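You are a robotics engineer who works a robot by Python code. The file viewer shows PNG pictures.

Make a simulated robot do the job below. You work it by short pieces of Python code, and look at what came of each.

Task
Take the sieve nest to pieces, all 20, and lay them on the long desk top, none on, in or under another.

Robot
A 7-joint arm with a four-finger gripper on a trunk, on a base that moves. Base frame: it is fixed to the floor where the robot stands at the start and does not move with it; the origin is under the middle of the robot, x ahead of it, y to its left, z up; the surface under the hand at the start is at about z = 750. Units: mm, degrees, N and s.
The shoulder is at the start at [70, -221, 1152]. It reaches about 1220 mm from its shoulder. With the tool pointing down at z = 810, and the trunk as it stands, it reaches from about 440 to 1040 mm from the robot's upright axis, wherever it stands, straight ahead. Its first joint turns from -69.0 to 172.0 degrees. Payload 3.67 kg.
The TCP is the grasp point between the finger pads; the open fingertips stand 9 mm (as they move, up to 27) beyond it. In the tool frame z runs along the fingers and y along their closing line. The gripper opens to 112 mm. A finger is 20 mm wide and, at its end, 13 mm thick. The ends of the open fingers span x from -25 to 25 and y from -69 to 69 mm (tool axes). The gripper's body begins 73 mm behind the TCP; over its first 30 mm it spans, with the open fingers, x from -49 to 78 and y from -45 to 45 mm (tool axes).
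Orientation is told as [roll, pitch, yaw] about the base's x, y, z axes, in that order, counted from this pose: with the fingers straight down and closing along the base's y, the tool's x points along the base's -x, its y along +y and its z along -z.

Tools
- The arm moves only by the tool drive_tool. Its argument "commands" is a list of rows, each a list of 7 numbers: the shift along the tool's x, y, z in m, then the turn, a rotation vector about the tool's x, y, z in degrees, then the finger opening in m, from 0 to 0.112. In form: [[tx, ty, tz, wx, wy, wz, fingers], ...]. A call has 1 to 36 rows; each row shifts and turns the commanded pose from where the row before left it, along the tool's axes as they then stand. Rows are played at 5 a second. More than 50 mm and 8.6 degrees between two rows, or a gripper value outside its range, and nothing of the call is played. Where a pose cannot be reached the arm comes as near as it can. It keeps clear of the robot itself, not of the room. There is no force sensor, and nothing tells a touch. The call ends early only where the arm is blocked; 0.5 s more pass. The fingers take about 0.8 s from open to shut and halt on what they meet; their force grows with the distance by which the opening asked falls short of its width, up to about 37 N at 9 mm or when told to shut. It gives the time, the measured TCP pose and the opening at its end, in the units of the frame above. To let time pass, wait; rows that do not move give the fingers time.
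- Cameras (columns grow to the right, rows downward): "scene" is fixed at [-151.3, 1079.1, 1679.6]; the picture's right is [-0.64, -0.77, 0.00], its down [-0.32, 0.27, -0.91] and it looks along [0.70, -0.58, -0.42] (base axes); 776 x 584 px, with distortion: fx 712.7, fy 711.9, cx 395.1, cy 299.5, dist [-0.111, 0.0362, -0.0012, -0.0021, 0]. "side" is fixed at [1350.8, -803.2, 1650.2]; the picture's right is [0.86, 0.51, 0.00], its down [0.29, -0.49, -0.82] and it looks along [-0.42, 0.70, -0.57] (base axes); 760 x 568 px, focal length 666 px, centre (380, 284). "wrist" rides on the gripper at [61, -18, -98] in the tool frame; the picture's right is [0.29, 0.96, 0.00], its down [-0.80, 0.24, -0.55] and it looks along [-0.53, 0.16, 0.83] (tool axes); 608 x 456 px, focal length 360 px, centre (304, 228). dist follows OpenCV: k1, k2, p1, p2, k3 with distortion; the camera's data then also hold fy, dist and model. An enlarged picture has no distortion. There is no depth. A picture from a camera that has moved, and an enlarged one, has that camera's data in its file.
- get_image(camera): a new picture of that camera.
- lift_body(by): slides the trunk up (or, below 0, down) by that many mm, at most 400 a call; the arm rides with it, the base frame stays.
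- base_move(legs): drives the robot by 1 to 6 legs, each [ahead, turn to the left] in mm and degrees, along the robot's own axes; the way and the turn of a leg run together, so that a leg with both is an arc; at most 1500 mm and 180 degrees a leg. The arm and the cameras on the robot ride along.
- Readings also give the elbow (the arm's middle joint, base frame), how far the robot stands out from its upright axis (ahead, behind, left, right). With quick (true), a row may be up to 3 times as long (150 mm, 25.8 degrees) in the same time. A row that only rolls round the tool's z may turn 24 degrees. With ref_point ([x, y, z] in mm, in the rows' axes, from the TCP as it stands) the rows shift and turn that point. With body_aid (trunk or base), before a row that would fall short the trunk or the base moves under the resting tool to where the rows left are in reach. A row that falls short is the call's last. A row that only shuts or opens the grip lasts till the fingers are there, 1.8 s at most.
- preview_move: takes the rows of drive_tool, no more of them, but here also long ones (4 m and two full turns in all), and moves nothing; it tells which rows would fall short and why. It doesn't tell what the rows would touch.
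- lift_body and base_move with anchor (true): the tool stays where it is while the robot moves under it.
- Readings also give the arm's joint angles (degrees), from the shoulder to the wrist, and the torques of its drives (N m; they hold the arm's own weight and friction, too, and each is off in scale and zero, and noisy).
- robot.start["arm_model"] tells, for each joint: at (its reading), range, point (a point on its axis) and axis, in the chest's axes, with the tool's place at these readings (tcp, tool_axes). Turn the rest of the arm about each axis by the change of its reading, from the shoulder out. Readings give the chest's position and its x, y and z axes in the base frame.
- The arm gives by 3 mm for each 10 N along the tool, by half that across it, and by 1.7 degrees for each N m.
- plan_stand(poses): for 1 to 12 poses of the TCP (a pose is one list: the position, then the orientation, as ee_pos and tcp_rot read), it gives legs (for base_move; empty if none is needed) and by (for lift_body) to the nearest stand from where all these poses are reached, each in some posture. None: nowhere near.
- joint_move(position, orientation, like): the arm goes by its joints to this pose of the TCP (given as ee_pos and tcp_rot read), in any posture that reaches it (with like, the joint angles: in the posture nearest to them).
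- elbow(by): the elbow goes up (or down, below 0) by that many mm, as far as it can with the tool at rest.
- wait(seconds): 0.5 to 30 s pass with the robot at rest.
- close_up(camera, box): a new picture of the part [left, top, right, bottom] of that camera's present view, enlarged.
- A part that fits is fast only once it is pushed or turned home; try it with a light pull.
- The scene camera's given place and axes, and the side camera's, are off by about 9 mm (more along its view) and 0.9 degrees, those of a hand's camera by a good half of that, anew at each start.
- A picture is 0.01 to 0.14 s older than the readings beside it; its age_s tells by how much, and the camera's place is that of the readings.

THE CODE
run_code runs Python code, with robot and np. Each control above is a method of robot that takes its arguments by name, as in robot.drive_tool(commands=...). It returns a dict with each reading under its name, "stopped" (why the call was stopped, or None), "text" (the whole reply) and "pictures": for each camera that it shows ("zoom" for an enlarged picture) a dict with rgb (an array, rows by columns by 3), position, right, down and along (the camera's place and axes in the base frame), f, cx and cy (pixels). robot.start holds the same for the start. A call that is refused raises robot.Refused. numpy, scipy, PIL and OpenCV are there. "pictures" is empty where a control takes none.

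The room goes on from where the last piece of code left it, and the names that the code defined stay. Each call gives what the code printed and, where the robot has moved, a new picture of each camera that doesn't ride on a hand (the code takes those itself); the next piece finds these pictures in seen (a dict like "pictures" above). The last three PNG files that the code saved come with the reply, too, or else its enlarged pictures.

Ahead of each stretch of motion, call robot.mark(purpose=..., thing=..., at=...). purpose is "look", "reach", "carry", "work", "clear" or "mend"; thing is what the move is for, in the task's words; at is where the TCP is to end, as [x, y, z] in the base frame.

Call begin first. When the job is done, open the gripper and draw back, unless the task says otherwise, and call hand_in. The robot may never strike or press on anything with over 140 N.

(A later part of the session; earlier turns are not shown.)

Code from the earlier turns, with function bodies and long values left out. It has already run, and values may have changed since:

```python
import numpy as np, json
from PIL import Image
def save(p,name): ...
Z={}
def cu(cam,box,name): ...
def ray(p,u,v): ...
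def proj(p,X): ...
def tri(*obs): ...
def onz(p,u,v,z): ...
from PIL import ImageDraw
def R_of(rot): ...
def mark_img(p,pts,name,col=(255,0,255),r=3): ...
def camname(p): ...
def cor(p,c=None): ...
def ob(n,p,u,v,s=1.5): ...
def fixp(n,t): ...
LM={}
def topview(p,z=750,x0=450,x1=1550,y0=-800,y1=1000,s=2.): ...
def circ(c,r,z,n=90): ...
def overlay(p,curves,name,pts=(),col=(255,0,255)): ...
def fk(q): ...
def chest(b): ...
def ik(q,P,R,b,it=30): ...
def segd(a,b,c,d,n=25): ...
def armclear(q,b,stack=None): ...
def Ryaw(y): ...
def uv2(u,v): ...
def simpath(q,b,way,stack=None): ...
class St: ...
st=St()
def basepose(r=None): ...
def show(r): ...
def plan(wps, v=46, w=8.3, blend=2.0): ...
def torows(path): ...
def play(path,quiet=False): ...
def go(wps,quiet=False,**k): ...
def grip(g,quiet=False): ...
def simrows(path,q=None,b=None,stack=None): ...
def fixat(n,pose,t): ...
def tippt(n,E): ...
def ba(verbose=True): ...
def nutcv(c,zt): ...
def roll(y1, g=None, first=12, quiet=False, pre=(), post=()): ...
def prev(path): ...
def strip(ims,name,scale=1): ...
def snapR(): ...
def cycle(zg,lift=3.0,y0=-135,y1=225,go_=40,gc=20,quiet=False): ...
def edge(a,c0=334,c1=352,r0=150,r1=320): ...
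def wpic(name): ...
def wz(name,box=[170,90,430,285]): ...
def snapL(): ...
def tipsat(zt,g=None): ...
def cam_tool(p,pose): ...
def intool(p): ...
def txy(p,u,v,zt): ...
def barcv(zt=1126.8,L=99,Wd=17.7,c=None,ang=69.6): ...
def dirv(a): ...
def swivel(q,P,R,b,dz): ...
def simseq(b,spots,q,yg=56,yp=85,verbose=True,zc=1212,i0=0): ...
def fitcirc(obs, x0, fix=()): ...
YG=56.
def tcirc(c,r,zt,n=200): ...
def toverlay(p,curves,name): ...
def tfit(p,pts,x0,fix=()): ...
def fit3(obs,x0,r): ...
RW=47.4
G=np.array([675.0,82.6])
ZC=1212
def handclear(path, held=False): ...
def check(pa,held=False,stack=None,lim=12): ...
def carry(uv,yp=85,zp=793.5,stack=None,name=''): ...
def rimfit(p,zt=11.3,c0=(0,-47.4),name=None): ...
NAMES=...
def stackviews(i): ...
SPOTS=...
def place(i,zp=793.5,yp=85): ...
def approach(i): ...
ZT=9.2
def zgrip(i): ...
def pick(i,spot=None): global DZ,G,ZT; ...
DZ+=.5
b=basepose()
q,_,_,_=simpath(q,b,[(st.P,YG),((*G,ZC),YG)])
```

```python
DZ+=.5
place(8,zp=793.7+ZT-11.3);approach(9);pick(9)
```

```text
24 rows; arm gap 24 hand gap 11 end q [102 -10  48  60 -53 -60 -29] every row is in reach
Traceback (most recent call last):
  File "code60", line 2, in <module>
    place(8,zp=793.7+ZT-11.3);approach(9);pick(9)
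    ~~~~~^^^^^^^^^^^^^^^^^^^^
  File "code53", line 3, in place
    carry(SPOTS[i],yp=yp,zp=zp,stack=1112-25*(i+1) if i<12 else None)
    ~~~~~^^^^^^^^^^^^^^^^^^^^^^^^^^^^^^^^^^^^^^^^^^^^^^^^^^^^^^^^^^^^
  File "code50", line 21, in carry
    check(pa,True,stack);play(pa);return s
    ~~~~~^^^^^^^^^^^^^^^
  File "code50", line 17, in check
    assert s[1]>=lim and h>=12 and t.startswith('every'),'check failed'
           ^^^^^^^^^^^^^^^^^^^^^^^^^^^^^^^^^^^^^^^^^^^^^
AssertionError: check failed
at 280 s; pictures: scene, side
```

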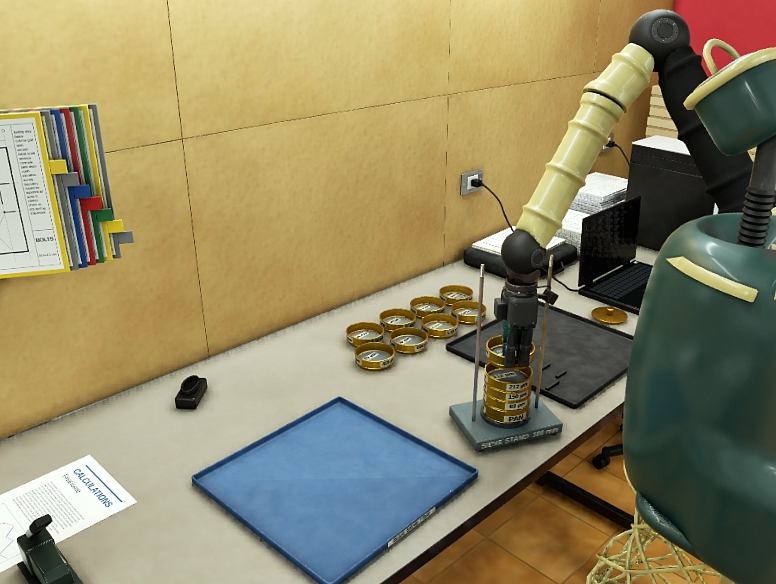

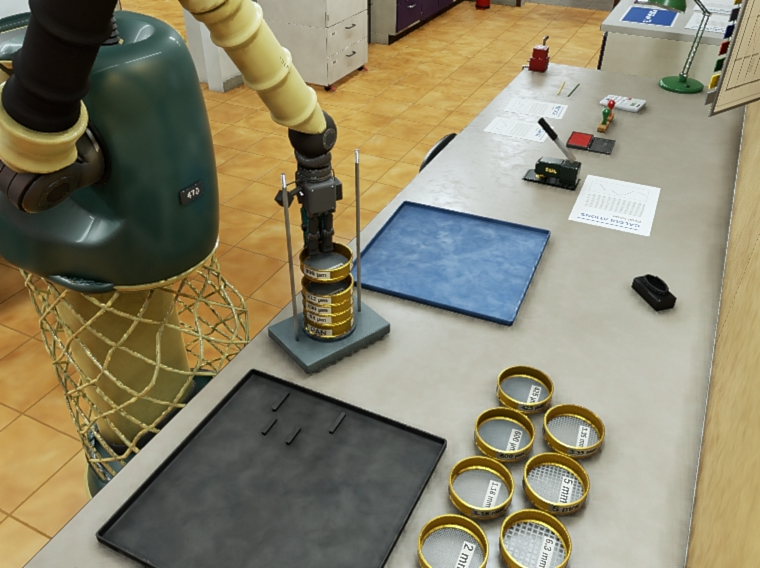

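```python
ZC=1226
place(8,zp=793.7+ZT-11.3);approach(9);pick(9)
```

```text
25 rows; arm gap 24 hand gap 16 end q [102 -10  48  60 -53 -60 -29] every row is in reach
t 285.4 pos [1065.5, 235.0, 791.2] rot [0.2, 0.0, 84.8] g 9.9 q [102.1, -9.9, 47.7, 61.0, -53.6, -60.1, -28.5] el [801.9, -106.4, 1234.8] stop None | cmd [1066.8  236.1  793.3] 85.0
t 286.0 pos [1064.3, 234.0, 792.4] rot [0.1, 0.1, 84.8] g 23.1 q [102.2, -10.0, 47.6, 61.1, -53.6, -60.1, -28.4] el [802.5, -102.4, 1233.6] stop None | cmd [1066.8  236.1  793.3] 85.0
held [ -1.  -47.8  11. ] released [ -0.4 -48.2  10.8]
26 rows; arm gap 22 hand gap 16 end q [143  -5  43 131 -53 -27  32] every row is in reach
t 291.6 pos [674.5, 85.8, 905.2] rot [0.2, 0.2, 55.8] g 26.9 q [142.7, -5.3, 42.4, 131.2, -52.4, -26.4, 31.7] el [637.0, -147.8, 1546.4] stop None | cmd [676.3  84.6 904.7] 56.0
rim [ -0.  -47.7  11. ] 37 0.04
t 292.4 pos [674.6, 85.5, 905.1] rot [0.2, 0.1, 55.8] g 9.7 q [142.7, -5.3, 42.4, 131.2, -52.4, -26.3, 31.7] el [637.0, -147.8, 1546.4] stop None | cmd [676.3  84.6 904.7] 56.0
t 293.7 pos [674.2, 84.2, 939.8] rot [0.3, 0.2, 55.8] g 9.7 q [144.6, -1.5, 45.1, 131.2, -49.4, -31.1, 29.0] el [625.8, -181.2, 1560.9] stop None | cmd [676.3  84.6 940.7] 56.0
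at 294 s; pictures: scene, side, placed.png, stack.png
```

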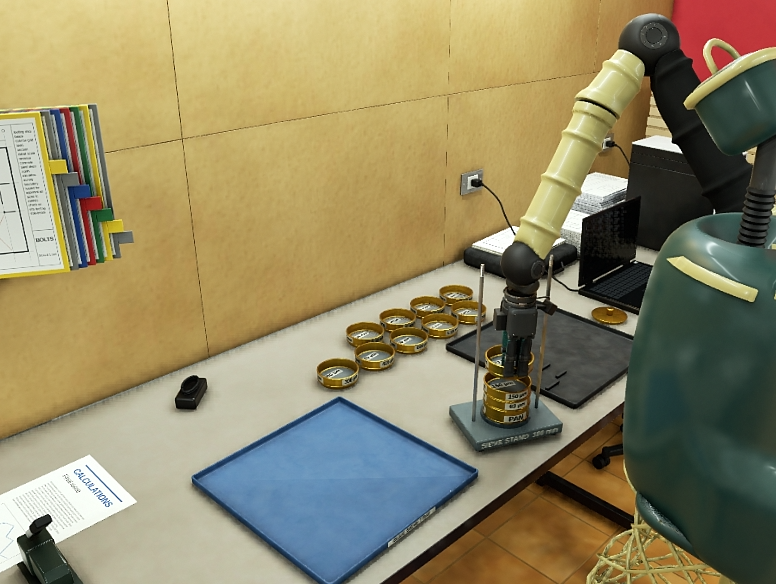

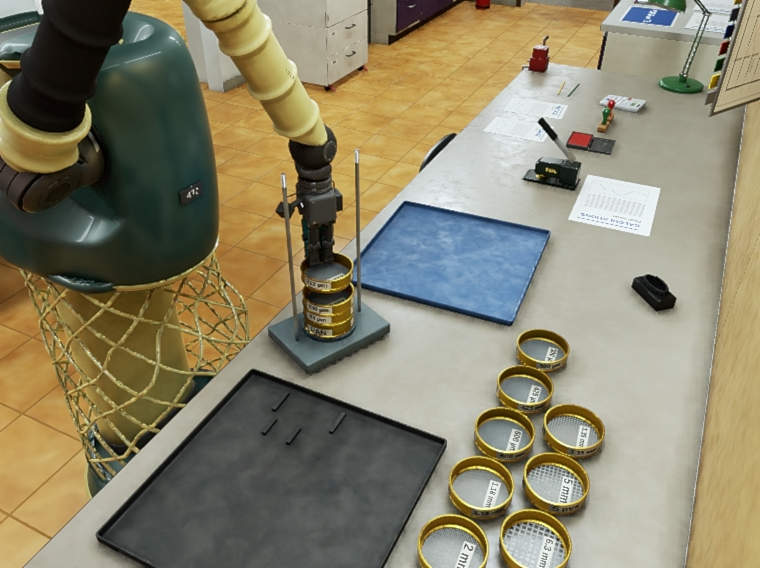

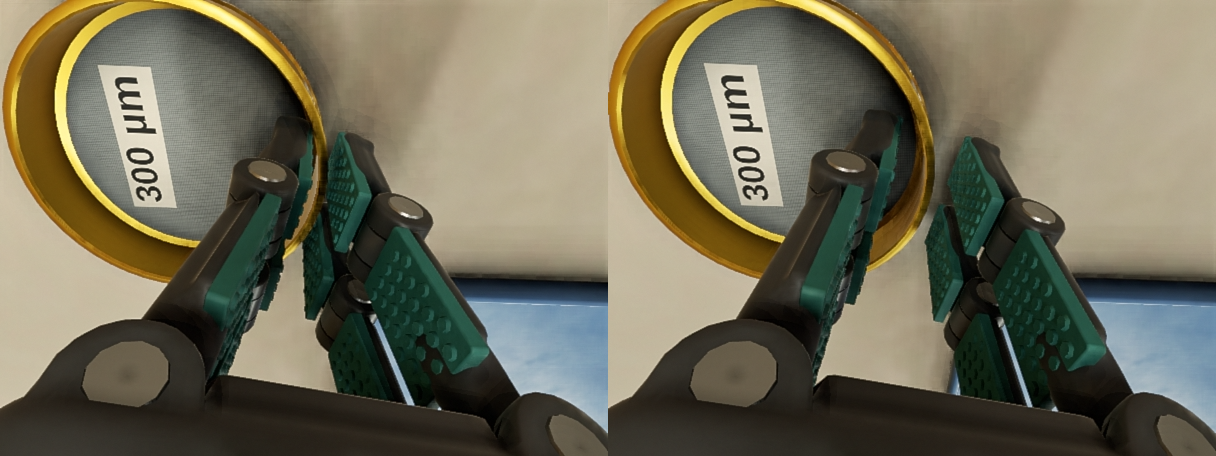

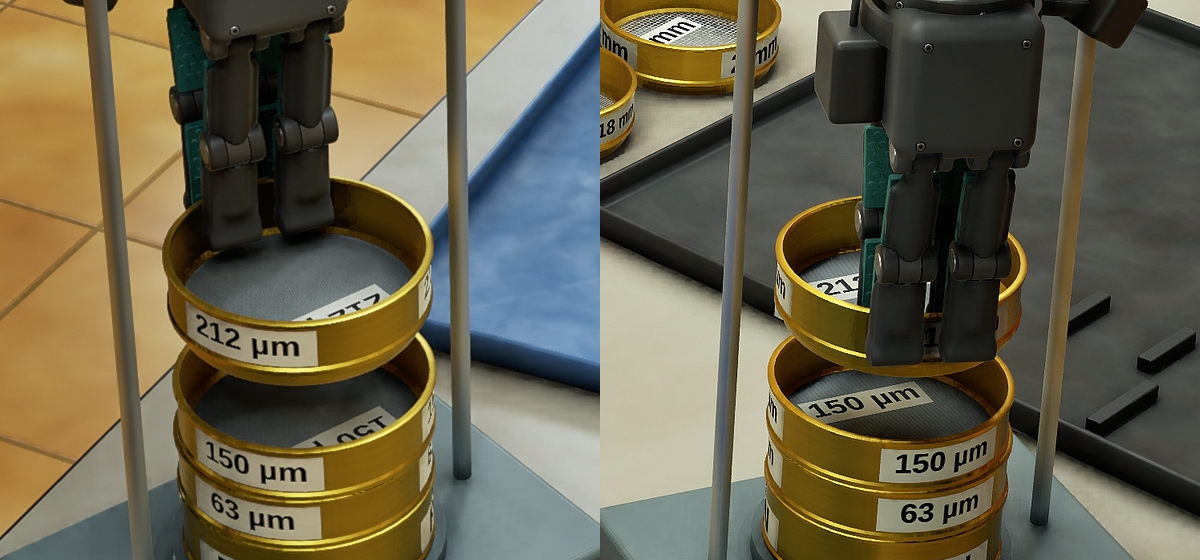

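```python
DZ+=.5;ZC=1218
place(9,zp=793.2+ZT-11.3);approach(10);pick(10)
```

```text
24 rows; arm gap 24 hand gap 16 end q [112   9  42  94 -64 -48 -20] every row is in reach
t 298.8 pos [969.8, 40.6, 790.8] rot [0.1, 0.1, 84.7] g 9.7 q [112.9, 8.9, 41.6, 95.0, -63.4, -47.3, -19.3] el [789.7, -274.7, 1330.8] stop None | cmd [973.4  41.2 792.9] 85.0
t 299.4 pos [971.8, 40.6, 789.2] rot [0.1, 0.0, 84.7] g 23.1 q [112.9, 8.8, 41.7, 94.8, -63.4, -47.3, -19.4] el [793.5, -277.0, 1325.8] stop None | cmd [973.4  41.2 792.9] 85.0
held [  8.7 -48.3   2.5] released [  3.3 -47.3   7.5]
25 rows; arm gap 22 hand gap 16 end q [142  -8  40 131 -54 -23  33] every row is in reach
t 304.8 pos [674.1, 84.2, 880.1] rot [-0.1, 0.3, 55.6] g 27.1 q [141.5, -8.1, 40.5, 131.0, -54.7, -23.3, 34.1] el [642.7, -125.3, 1536.7] stop None | cmd [676.1  84.4 880.4] 56.0
rim [ -1.7 -47.6  10.8] 38 0.06
t 305.6 pos [674.1, 83.8, 880.1] rot [0.0, 0.2, 55.6] g 10.0 q [141.4, -8.0, 40.5, 131.0, -54.7, -23.3, 34.0] el [644.9, -125.3, 1535.2] stop None | cmd [676.1  84.4 880.4] 56.0
t 306.9 pos [674.4, 82.7, 914.7] rot [0.0, 0.2, 55.6] g 10.0 q [143.3, -4.0, 43.3, 131.3, -51.8, -28.0, 31.3] el [632.8, -160.8, 1549.5] stop None | cmd [676.1  84.4 916.4] 56.0
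at 307 s; pictures: scene, side, placed.png, stack.png
```

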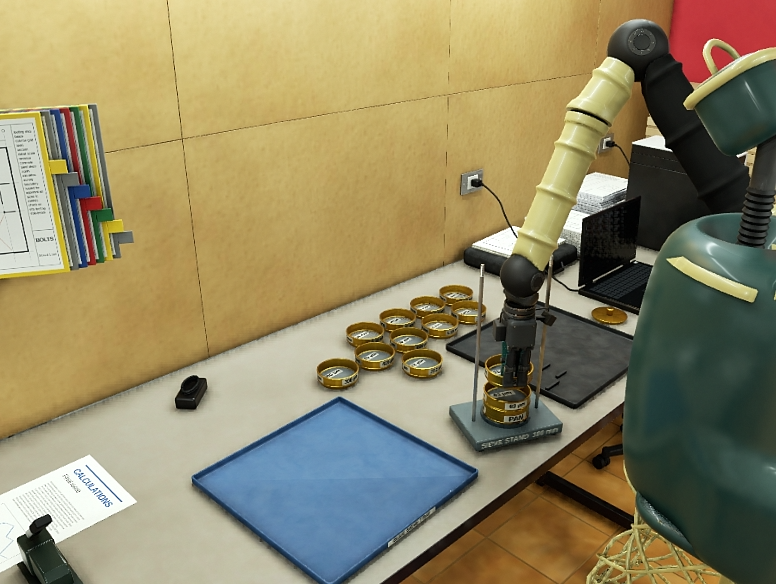

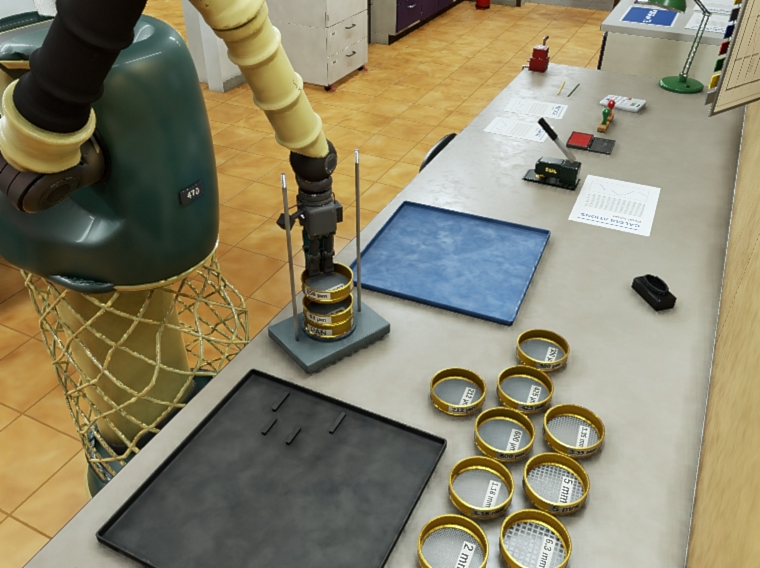

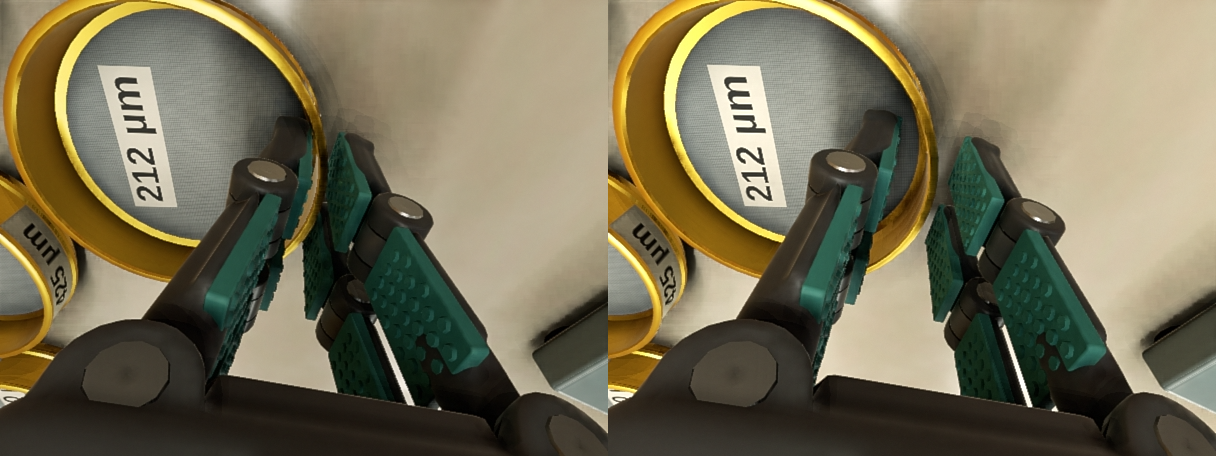

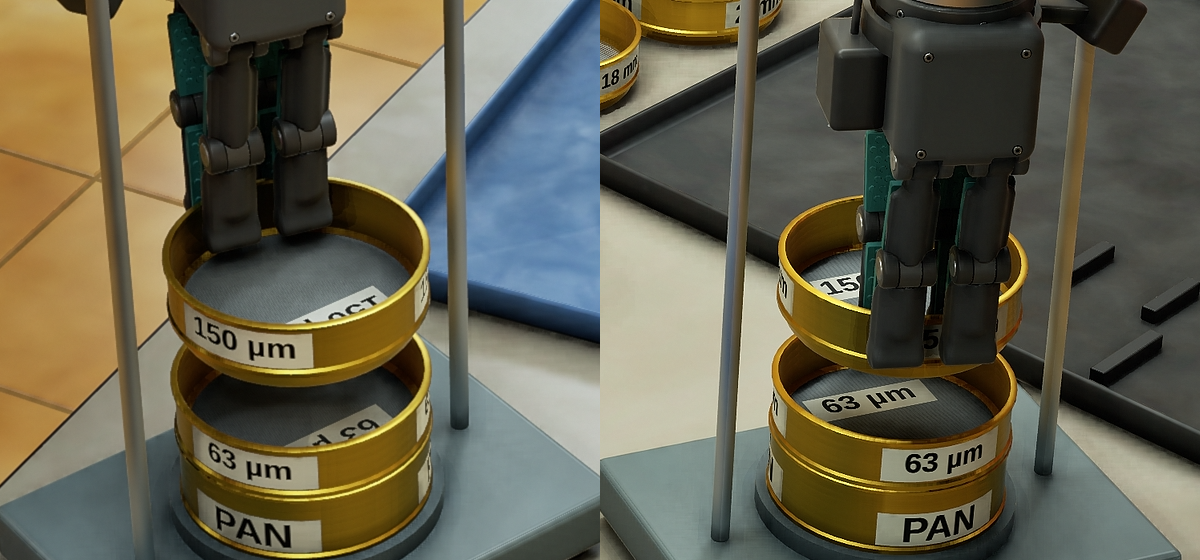

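```python
DZ+=.5;ZC=1226
place(10,zp=793.2+ZT-11.3);approach(11);pick(11)
```

```text
25 rows; arm gap 22 hand gap 16 end q [111  -2  45  87 -59 -49 -16] every row is in reach
t 312.2 pos [961.7, 163.5, 790.6] rot [0.2, 0.1, 84.7] g 10.0 q [110.8, -2.1, 45.0, 87.2, -59.0, -49.3, -15.9] el [794.5, -177.8, 1313.0] stop None | cmd [962.6 164.8 792.7] 85.0
t 312.8 pos [961.9, 163.4, 790.4] rot [0.3, 0.1, 84.8] g 23.3 q [110.8, -2.1, 45.0, 87.1, -59.0, -49.4, -16.0] el [794.5, -177.8, 1313.0] stop None | cmd [962.6 164.8 792.7] 85.0
held [  7.1 -48.2   3.8] released [  6.2 -47.7   4.4]
26 rows; arm gap 18 hand gap 16 end q [140 -11  39 130 -57 -20  36] every row is in reach
t 318.6 pos [673.6, 83.9, 856.0] rot [0.2, 0.1, 56.2] g 27.2 q [140.2, -11.1, 38.4, 130.5, -55.7, -19.7, 34.8] el [649.7, -99.1, 1522.1] stop None | cmd [676.4  84.9 856.2] 56.0
rim [  0.4 -47.7  10.4] 37 0.07
t 319.1 pos [672.8, 84.5, 853.9] rot [0.3, 0.1, 56.1] g 10.2 q [140.1, -11.1, 38.5, 130.5, -55.9, -19.7, 35.1] el [651.3, -99.1, 1520.8] stop None | cmd [676.4  84.9 856.2] 56.0
t 320.6 pos [673.9, 84.2, 891.6] rot [0.3, 0.0, 56.1] g 10.2 q [141.6, -6.5, 41.5, 131.0, -54.2, -24.9, 33.0] el [645.1, -137.2, 1537.2] stop None | cmd [676.4  84.9 892.2] 56.0
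at 321 s; pictures: scene, side, placed.png, stack.png
```

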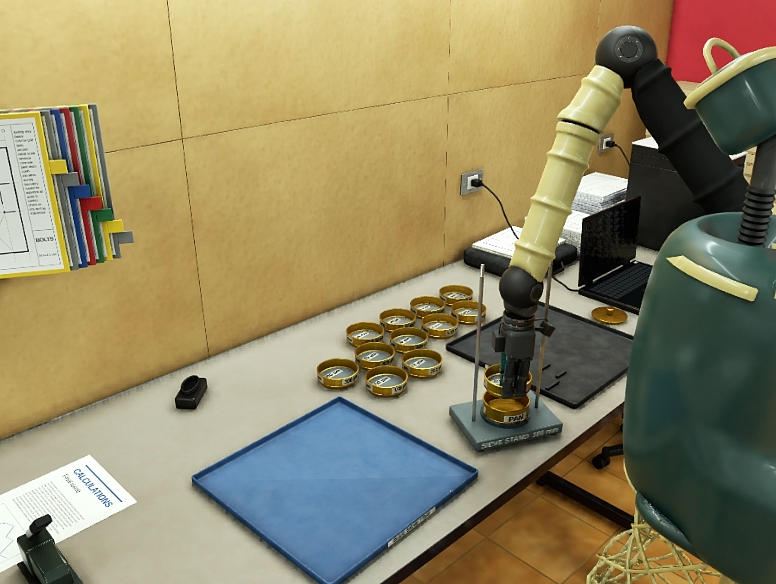

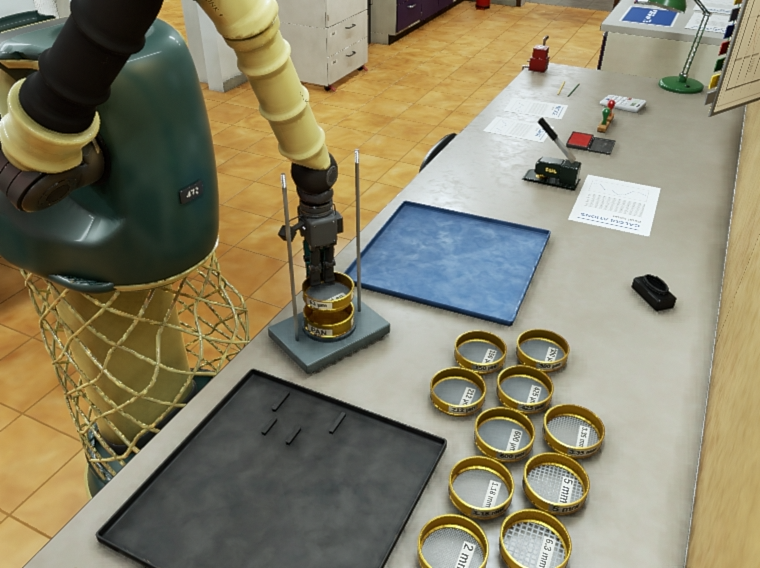

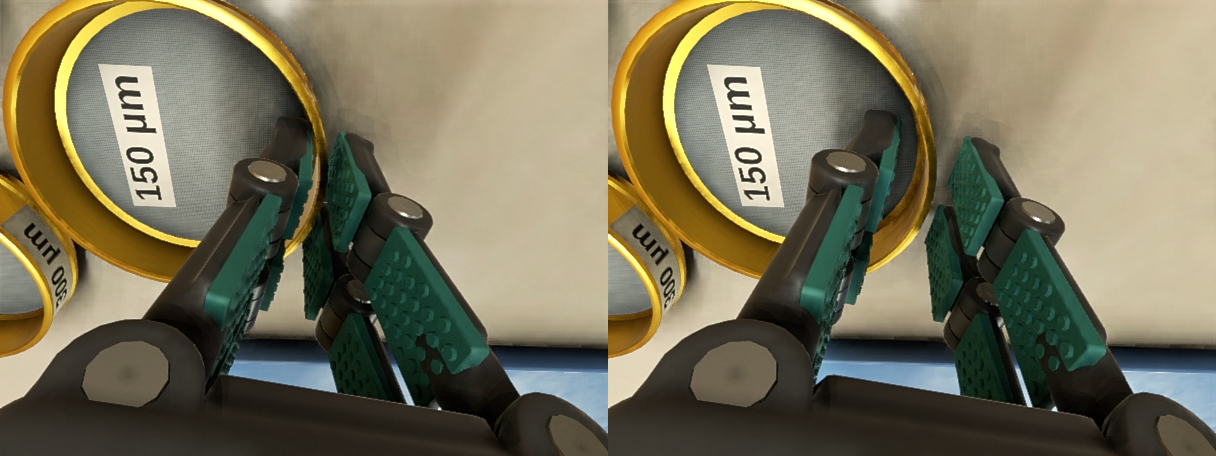

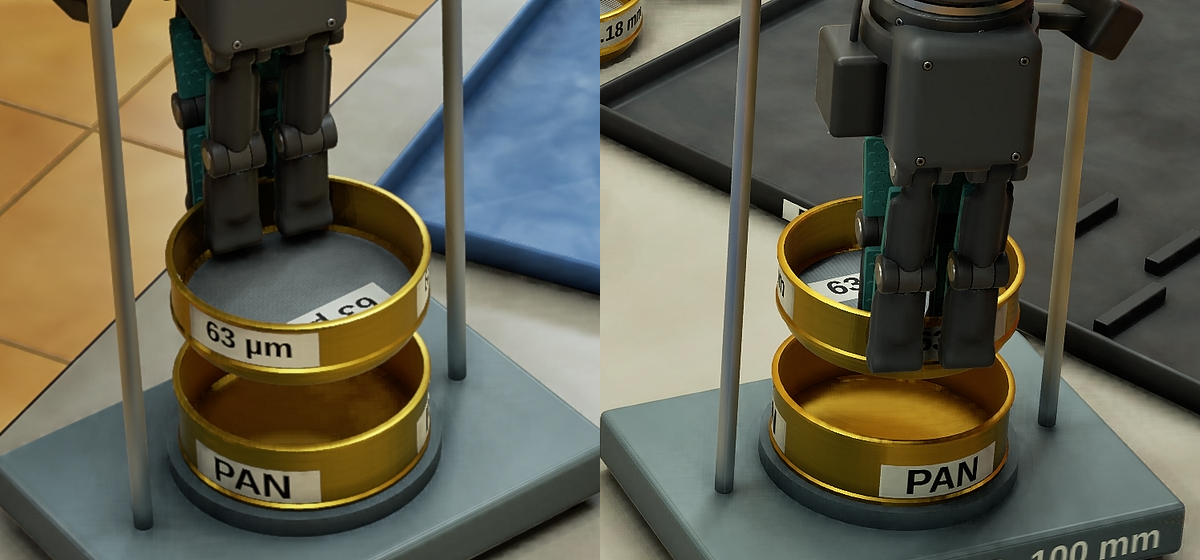

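```python
def carrypath(uv,yp,zp,start=None):
    c=uv2(*uv);s=c-RW*dirv(yp-90);M=G+(s-G)/np.linalg.norm(s-G)*min(170,np.linalg.norm(s-G)*.92)
    return plan([(*st.P[:2],ZC+6,YG,2),(*M,ZC,YG+3,2),(*s,zp+80,yp,2),(*s,zp+18,yp,2,32),(*s,zp,yp,2,11)]),s
stand=np.array([LM[k][:2] for k in('sFL','sNL','sNR','sFR')])
blue=np.array([uv2(642,169),uv2(1045,192)]);black=np.array([[649,-116],[1050,-81]])
def pd(P,poly,closed=True):
    ed=list(zip(poly,np.roll(poly,-1,0))) if closed else [(poly[0],poly[1])]
    return min(np.linalg.norm(p-(a+np.clip((p-a)@(b-a)/((b-a)@(b-a)),0,1)*(b-a))) for p in P for a,b in ed)
for uv,yp in[((895,-55),85),((895,-55),70),((895,72),85),((895,100),85),((895,100),60),((895,90),56),((897,80),56),((897,80),40),((895,72),120)]:
    pa,s=carrypath(uv,yp,793);F=np.array([s+(Ryaw(yp)@[x,y,0])[:2] for x in np.linspace(-25,25,11) for y in(12,25)]);ci=circ(uv2(*uv),52,0)[:,:2]
    qe=simrows(pa)
    print(uv,yp,'arm',qe[1],'end',round(armclear(qe[0],basepose())[0]),'hand',handclear(pa,True),'finger-stand',round(pd(F,stand)),'finger-blue',round(pd(F,blue,0)),'sieve-stand',round(pd(ci,stand)),'sieve-blue',round(pd(ci,blue,0)),'sieve-black',round(pd(ci,black,0)))
a,b=Z['sv']
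print('pan rim',fit3([(a,80+173,385),(a,80+431,370),(a,80+195,342),(a,80+418,338),(b,88+171,380),(b,88+416,398),(b,88+190,344),(b,88+398,362)],[711,55,820],52))
```

```text
(895, -55) 85 arm 21 end 96 hand 16 finger-stand 36 finger-blue 197 sieve-stand 60 sieve-blue 186 sieve-black 65
(895, -55) 70 arm 21 end 91 hand 16 finger-stand 39 finger-blue 182 sieve-stand 60 sieve-blue 186 sieve-black 65
(895, 72) 85 arm 21 end 43 hand 16 finger-stand 3 finger-blue 70 sieve-stand 22 sieve-blue 59 sieve-black 192
(895, 100) 85 arm 21 end 37 hand 16 finger-stand 29 finger-blue 42 sieve-stand 33 sieve-blue 31 sieve-black 220
(895, 100) 60 arm 21 end 32 hand 16 finger-stand 57 finger-blue 19 sieve-stand 33 sieve-blue 31 sieve-black 220
(895, 90) 56 arm 21 end 35 hand 16 finger-stand 53 finger-blue 26 sieve-stand 28 sieve-blue 41 sieve-black 210
(897, 80) 56 arm 21 end 40 hand 16 finger-stand 45 finger-blue 36 sieve-stand 26 sieve-blue 51 sieve-black 200
(897, 80) 40 arm 21 end 39 hand 16 finger-stand 63 finger-blue 29 sieve-stand 26 sieve-blue 51 sieve-black 200
(895, 72) 120 arm 21 end 53 hand 16 finger-stand 1 finger-blue 110 sieve-stand 22 sieve-blue 59 sieve-black 192
pan rim (array([708.6,  57.6, 819. ]), array([-3.6,  3.1]), np.float64(0.6))
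at 321 s; pictures: none, as the robot has not moved
```

```python
SPOTS[11]=(895,-55);SPOTS[12]=(897,82)
def carry(uv,yp=85,zp=793.5,stack=None,name=''):
    pa,s=carrypath(uv,yp,zp);check(pa,True,stack);play(pa);return s
def approach(i):
    s=st.P[:2].copy();M=G+(s-G)/np.linalg.norm(s-G)*min(165,np.linalg.norm(s-G)*.92);z=zgrip(i)
    robot.mark(purpose='reach',thing=NAMES[i],at=[*G.round(),z])
    pa=plan([(*s,st.P[2]+55,st.yaw,23,28),(*M,ZC-8,YG+3,28),(*G,ZC,YG,28),(*G,z+35,YG,28),(*G,z,YG,28,18)])
    check(pa,False,None);play(pa)
DZ+=.5;ZC=1218
place(11,zp=793.2+ZT-11.3,yp=70);approach(12);pick(12)
```

```text
24 rows; arm gap 21 hand gap 16 end q [120   5  37 112 -68 -36  10] every row is in reach
t 325.9 pos [849.4, 37.4, 791.2] rot [0.1, 0.1, 69.8] g 10.2 q [120.5, 5.4, 36.6, 112.0, -68.1, -36.5, 10.3] el [768.1, -249.9, 1389.5] stop None | cmd [851.8  39.4 792.3] 70.0
t 326.4 pos [848.2, 38.8, 791.7] rot [0.1, 0.1, 69.8] g 23.2 q [120.5, 5.3, 36.6, 112.0, -68.1, -36.4, 10.3] el [768.1, -249.9, 1389.5] stop None | cmd [851.8  39.4 792.3] 70.0
held [  1.  -47.9   8.2] released [  1.  -48.    9.4]
26 rows; arm gap 16 hand gap 16 end q [138 -14  37 130 -59 -17  38] every row is in reach
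t 332.1 pos [673.1, 83.9, 831.6] rot [0.1, 0.0, 56.0] g 27.6 q [139.0, -14.4, 36.4, 130.0, -57.7, -16.3, 37.3] el [651.8, -71.4, 1510.2] stop None | cmd [676.1  84.6 832.2] 56.0
rim [  0.3 -48.1  10.6] 37 0.06
t 332.6 pos [673.1, 83.6, 831.4] rot [0.1, -0.1, 55.9] g 10.0 q [139.0, -14.4, 36.4, 130.0, -57.7, -16.2, 37.4] el [651.8, -71.4, 1510.2] stop None | cmd [676.1  84.6 832.2] 56.0
t 333.9 pos [672.7, 83.1, 867.2] rot [0.2, 0.0, 56.0] g 10.0 q [140.5, -9.2, 39.6, 130.8, -56.0, -21.7, 35.0] el [647.0, -114.2, 1528.1] stop None | cmd [676.1  84.6 868.2] 56.0
at 334 s; pictures: scene, side, placed.png, stack.png
```

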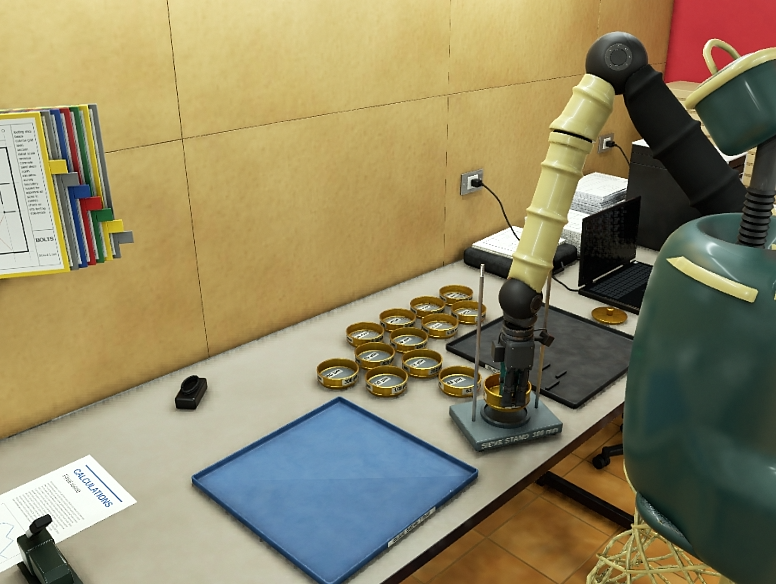

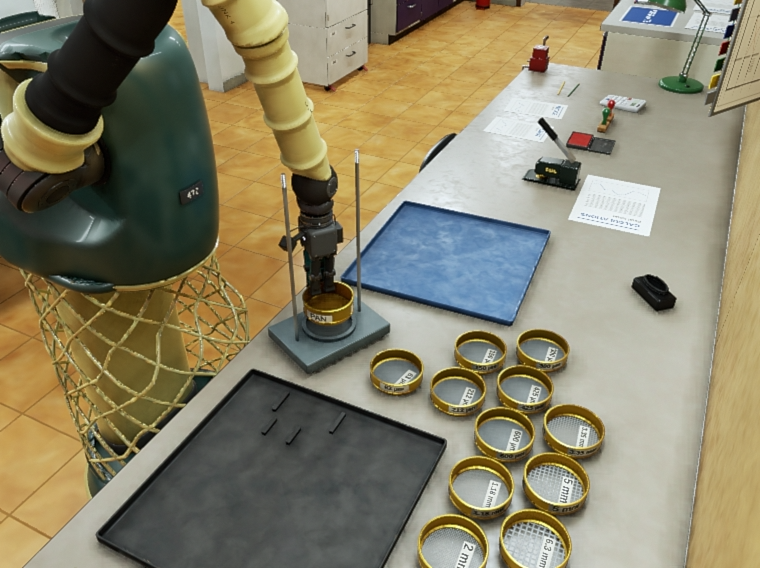

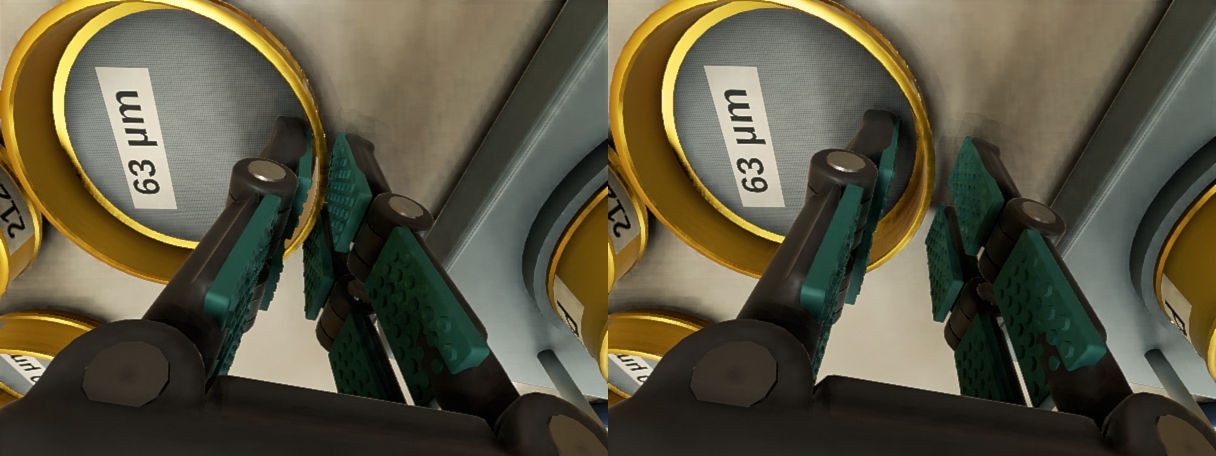

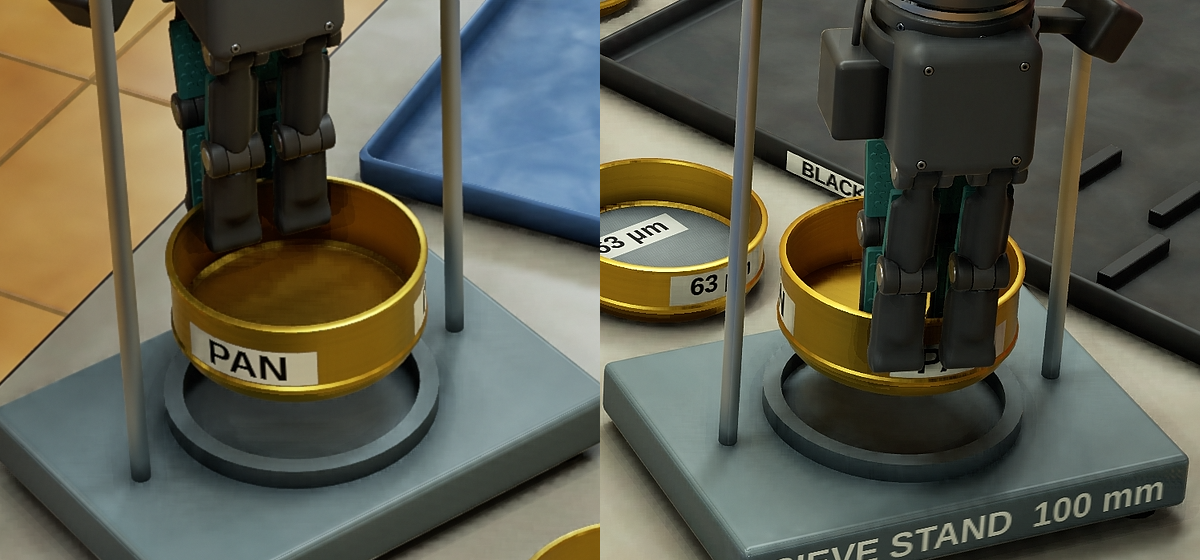

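```python
a,b=Z['sv']
cc=st.P[:2]+[-2.8,-1]+47.8*dirv(YG-90);print(cc)
def zfront(p,u,v,r):
    o,d=ray(cor(p),u,v);best=None
    for z in np.arange(800,880,.1):
        X=o+d*(z-o[2])/d[2]
        if np.linalg.norm(X[:2]-cc)>=r and (X[:2]-cc)@(o[:2]-cc)>0: return round(z,1)
im=Image.fromarray(a['rgb'][290:430,280:480]).resize((1000,700),Image.BICUBIC);d=ImageDraw.Draw(im)
for r_,z,col in((52,856,'magenta'),(52,828,'cyan'),(47,819,'red')):
    for u,v in proj(cor(a),circ(cc,r_,z,400)): d.ellipse([(u-280+.5)*5-1,(v-290+.5)*5-1,(u-280+.5)*5+1,(v-290+.5)*5+1],fill=col)
im.save('a.png')
```

```text
[712.89550136  56.86452812]
at 334 s; pictures: a.png
```

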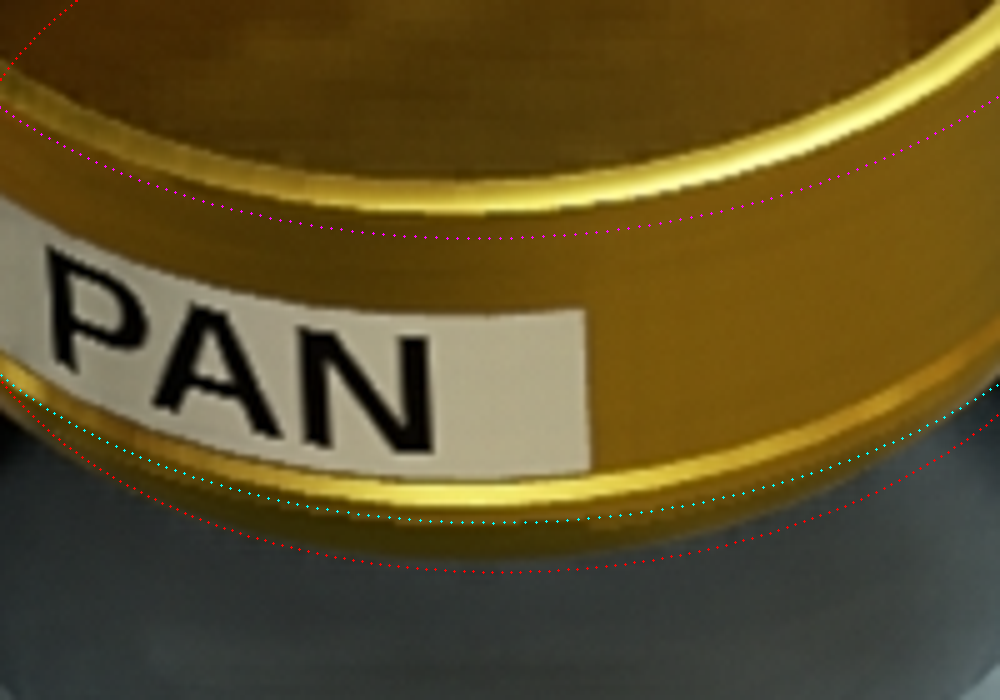

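```python
ZC=1226
robot.mark(purpose='carry',thing='pan',at=[*(uv2(*SPOTS[12])-RW*dirv(-34)).round(),799.5])
place(12,zp=799.5,yp=56)
s=st.P[:2].copy()
robot.mark(purpose='clear',thing='pan',at=[*s.round(),1280])
pa=plan([(*s,860,56,23,26),(*s,1120,56,60),(*s,1280,56,112)]);check(pa);play(pa)
wpic('wf');None
```

```text
25 rows; arm gap 21 hand gap 16 end q [122 -10  40 101 -52 -37  21] every row is in reach
t 339.2 pos [845.2, 184.7, 799.0] rot [0.0, -0.1, 56.1] g 10.0 q [121.7, -10.6, 39.5, 101.5, -52.1, -36.3, 20.9] el [750.3, -102.7, 1393.5] stop None | cmd [847.1 186.4 799.5] 56.0
t 340.0 pos [845.4, 185.2, 799.2] rot [-0.1, -0.1, 56.1] g 23.8 q [121.8, -10.7, 39.5, 101.5, -52.2, -36.2, 21.0] el [751.2, -103.1, 1394.6] stop None | cmd [847.1 186.4 799.5] 56.0
held [ -1.  -48.8  11.2] released [  0.3 -48.5   9.7]
14 rows; arm gap 38 hand gap 62 end q [145   4  61  89 -33 -78   7] every row is in reach
t 343.4 pos [846.6, 185.3, 1279.5] rot [0.1, -0.2, 56.2] g 112.1 q [145.5, 4.5, 61.1, 89.4, -32.5, -77.8, 6.9] el [609.9, -229.7, 1571.4] stop None | cmd [ 847.1  186.4 1280. ] 56.0
at 343 s; pictures: scene, side, placed.png, wf.png
```

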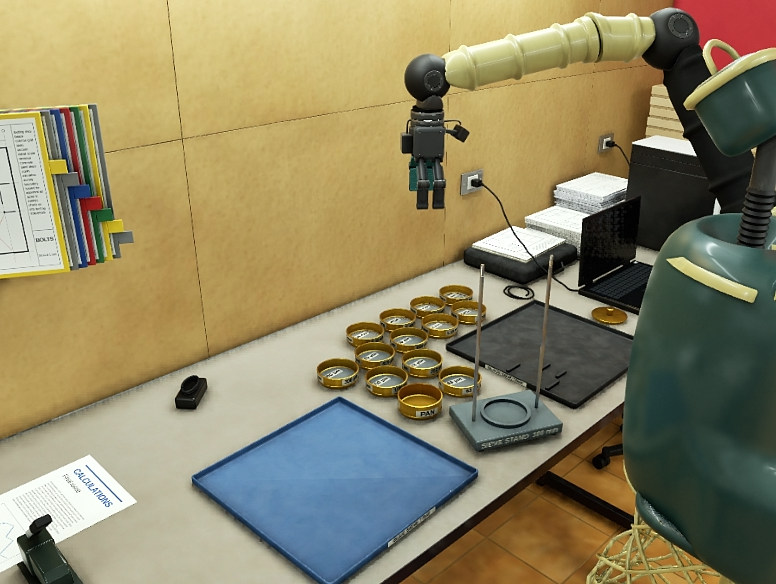

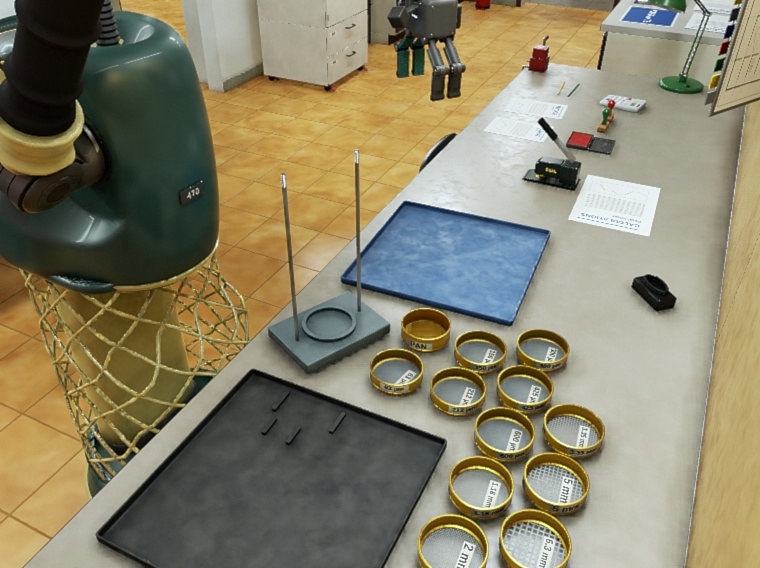

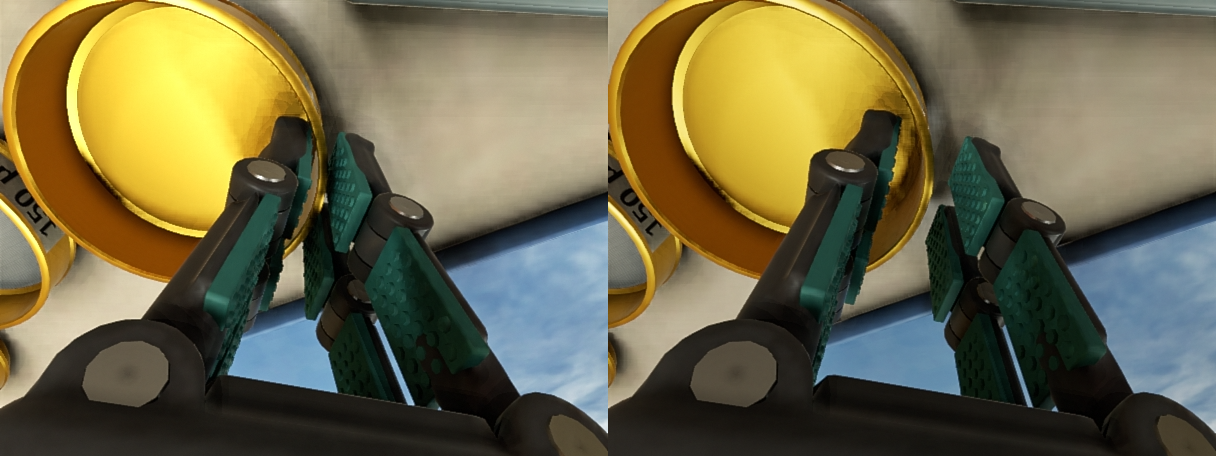

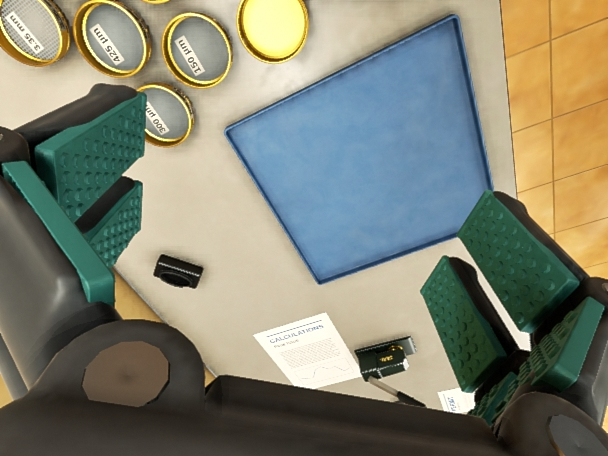

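```python
cu('side',[255,280,405,385],'a');cu('scene',[440,375,570,465],'b')
D1=robot.get_image(camera='side')['pictures']['side'];S1_=robot.get_image(camera='scene')['pictures']['scene']
ims=[np.array(topview(p,z=781,x0=580,x1=1400,y0=-680,y1=340,s=1.7)) for p in(S1_,D1)];strip(ims,'c')
```

```text
at 343 s; pictures: a.png, b.png, c.png
```

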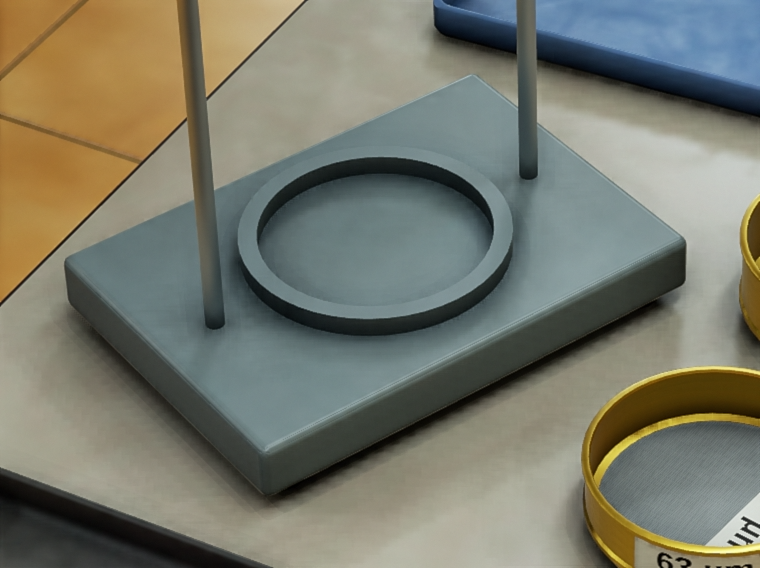

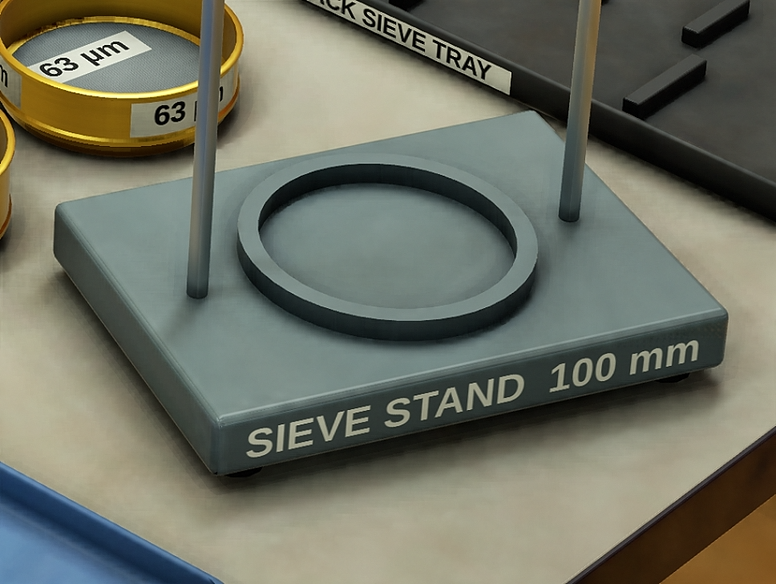

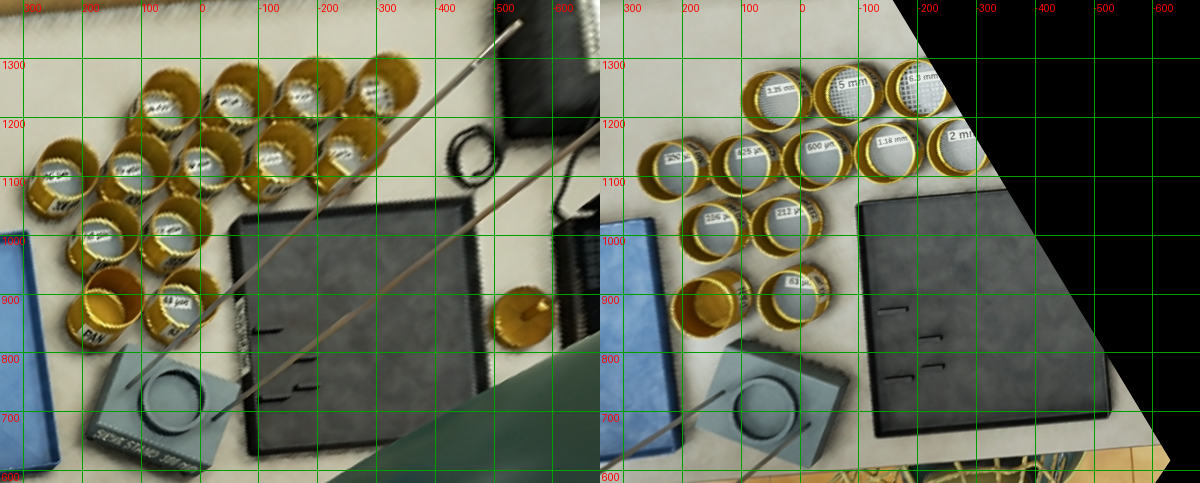

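Request:
hand_in()

```text
Handed in.
```

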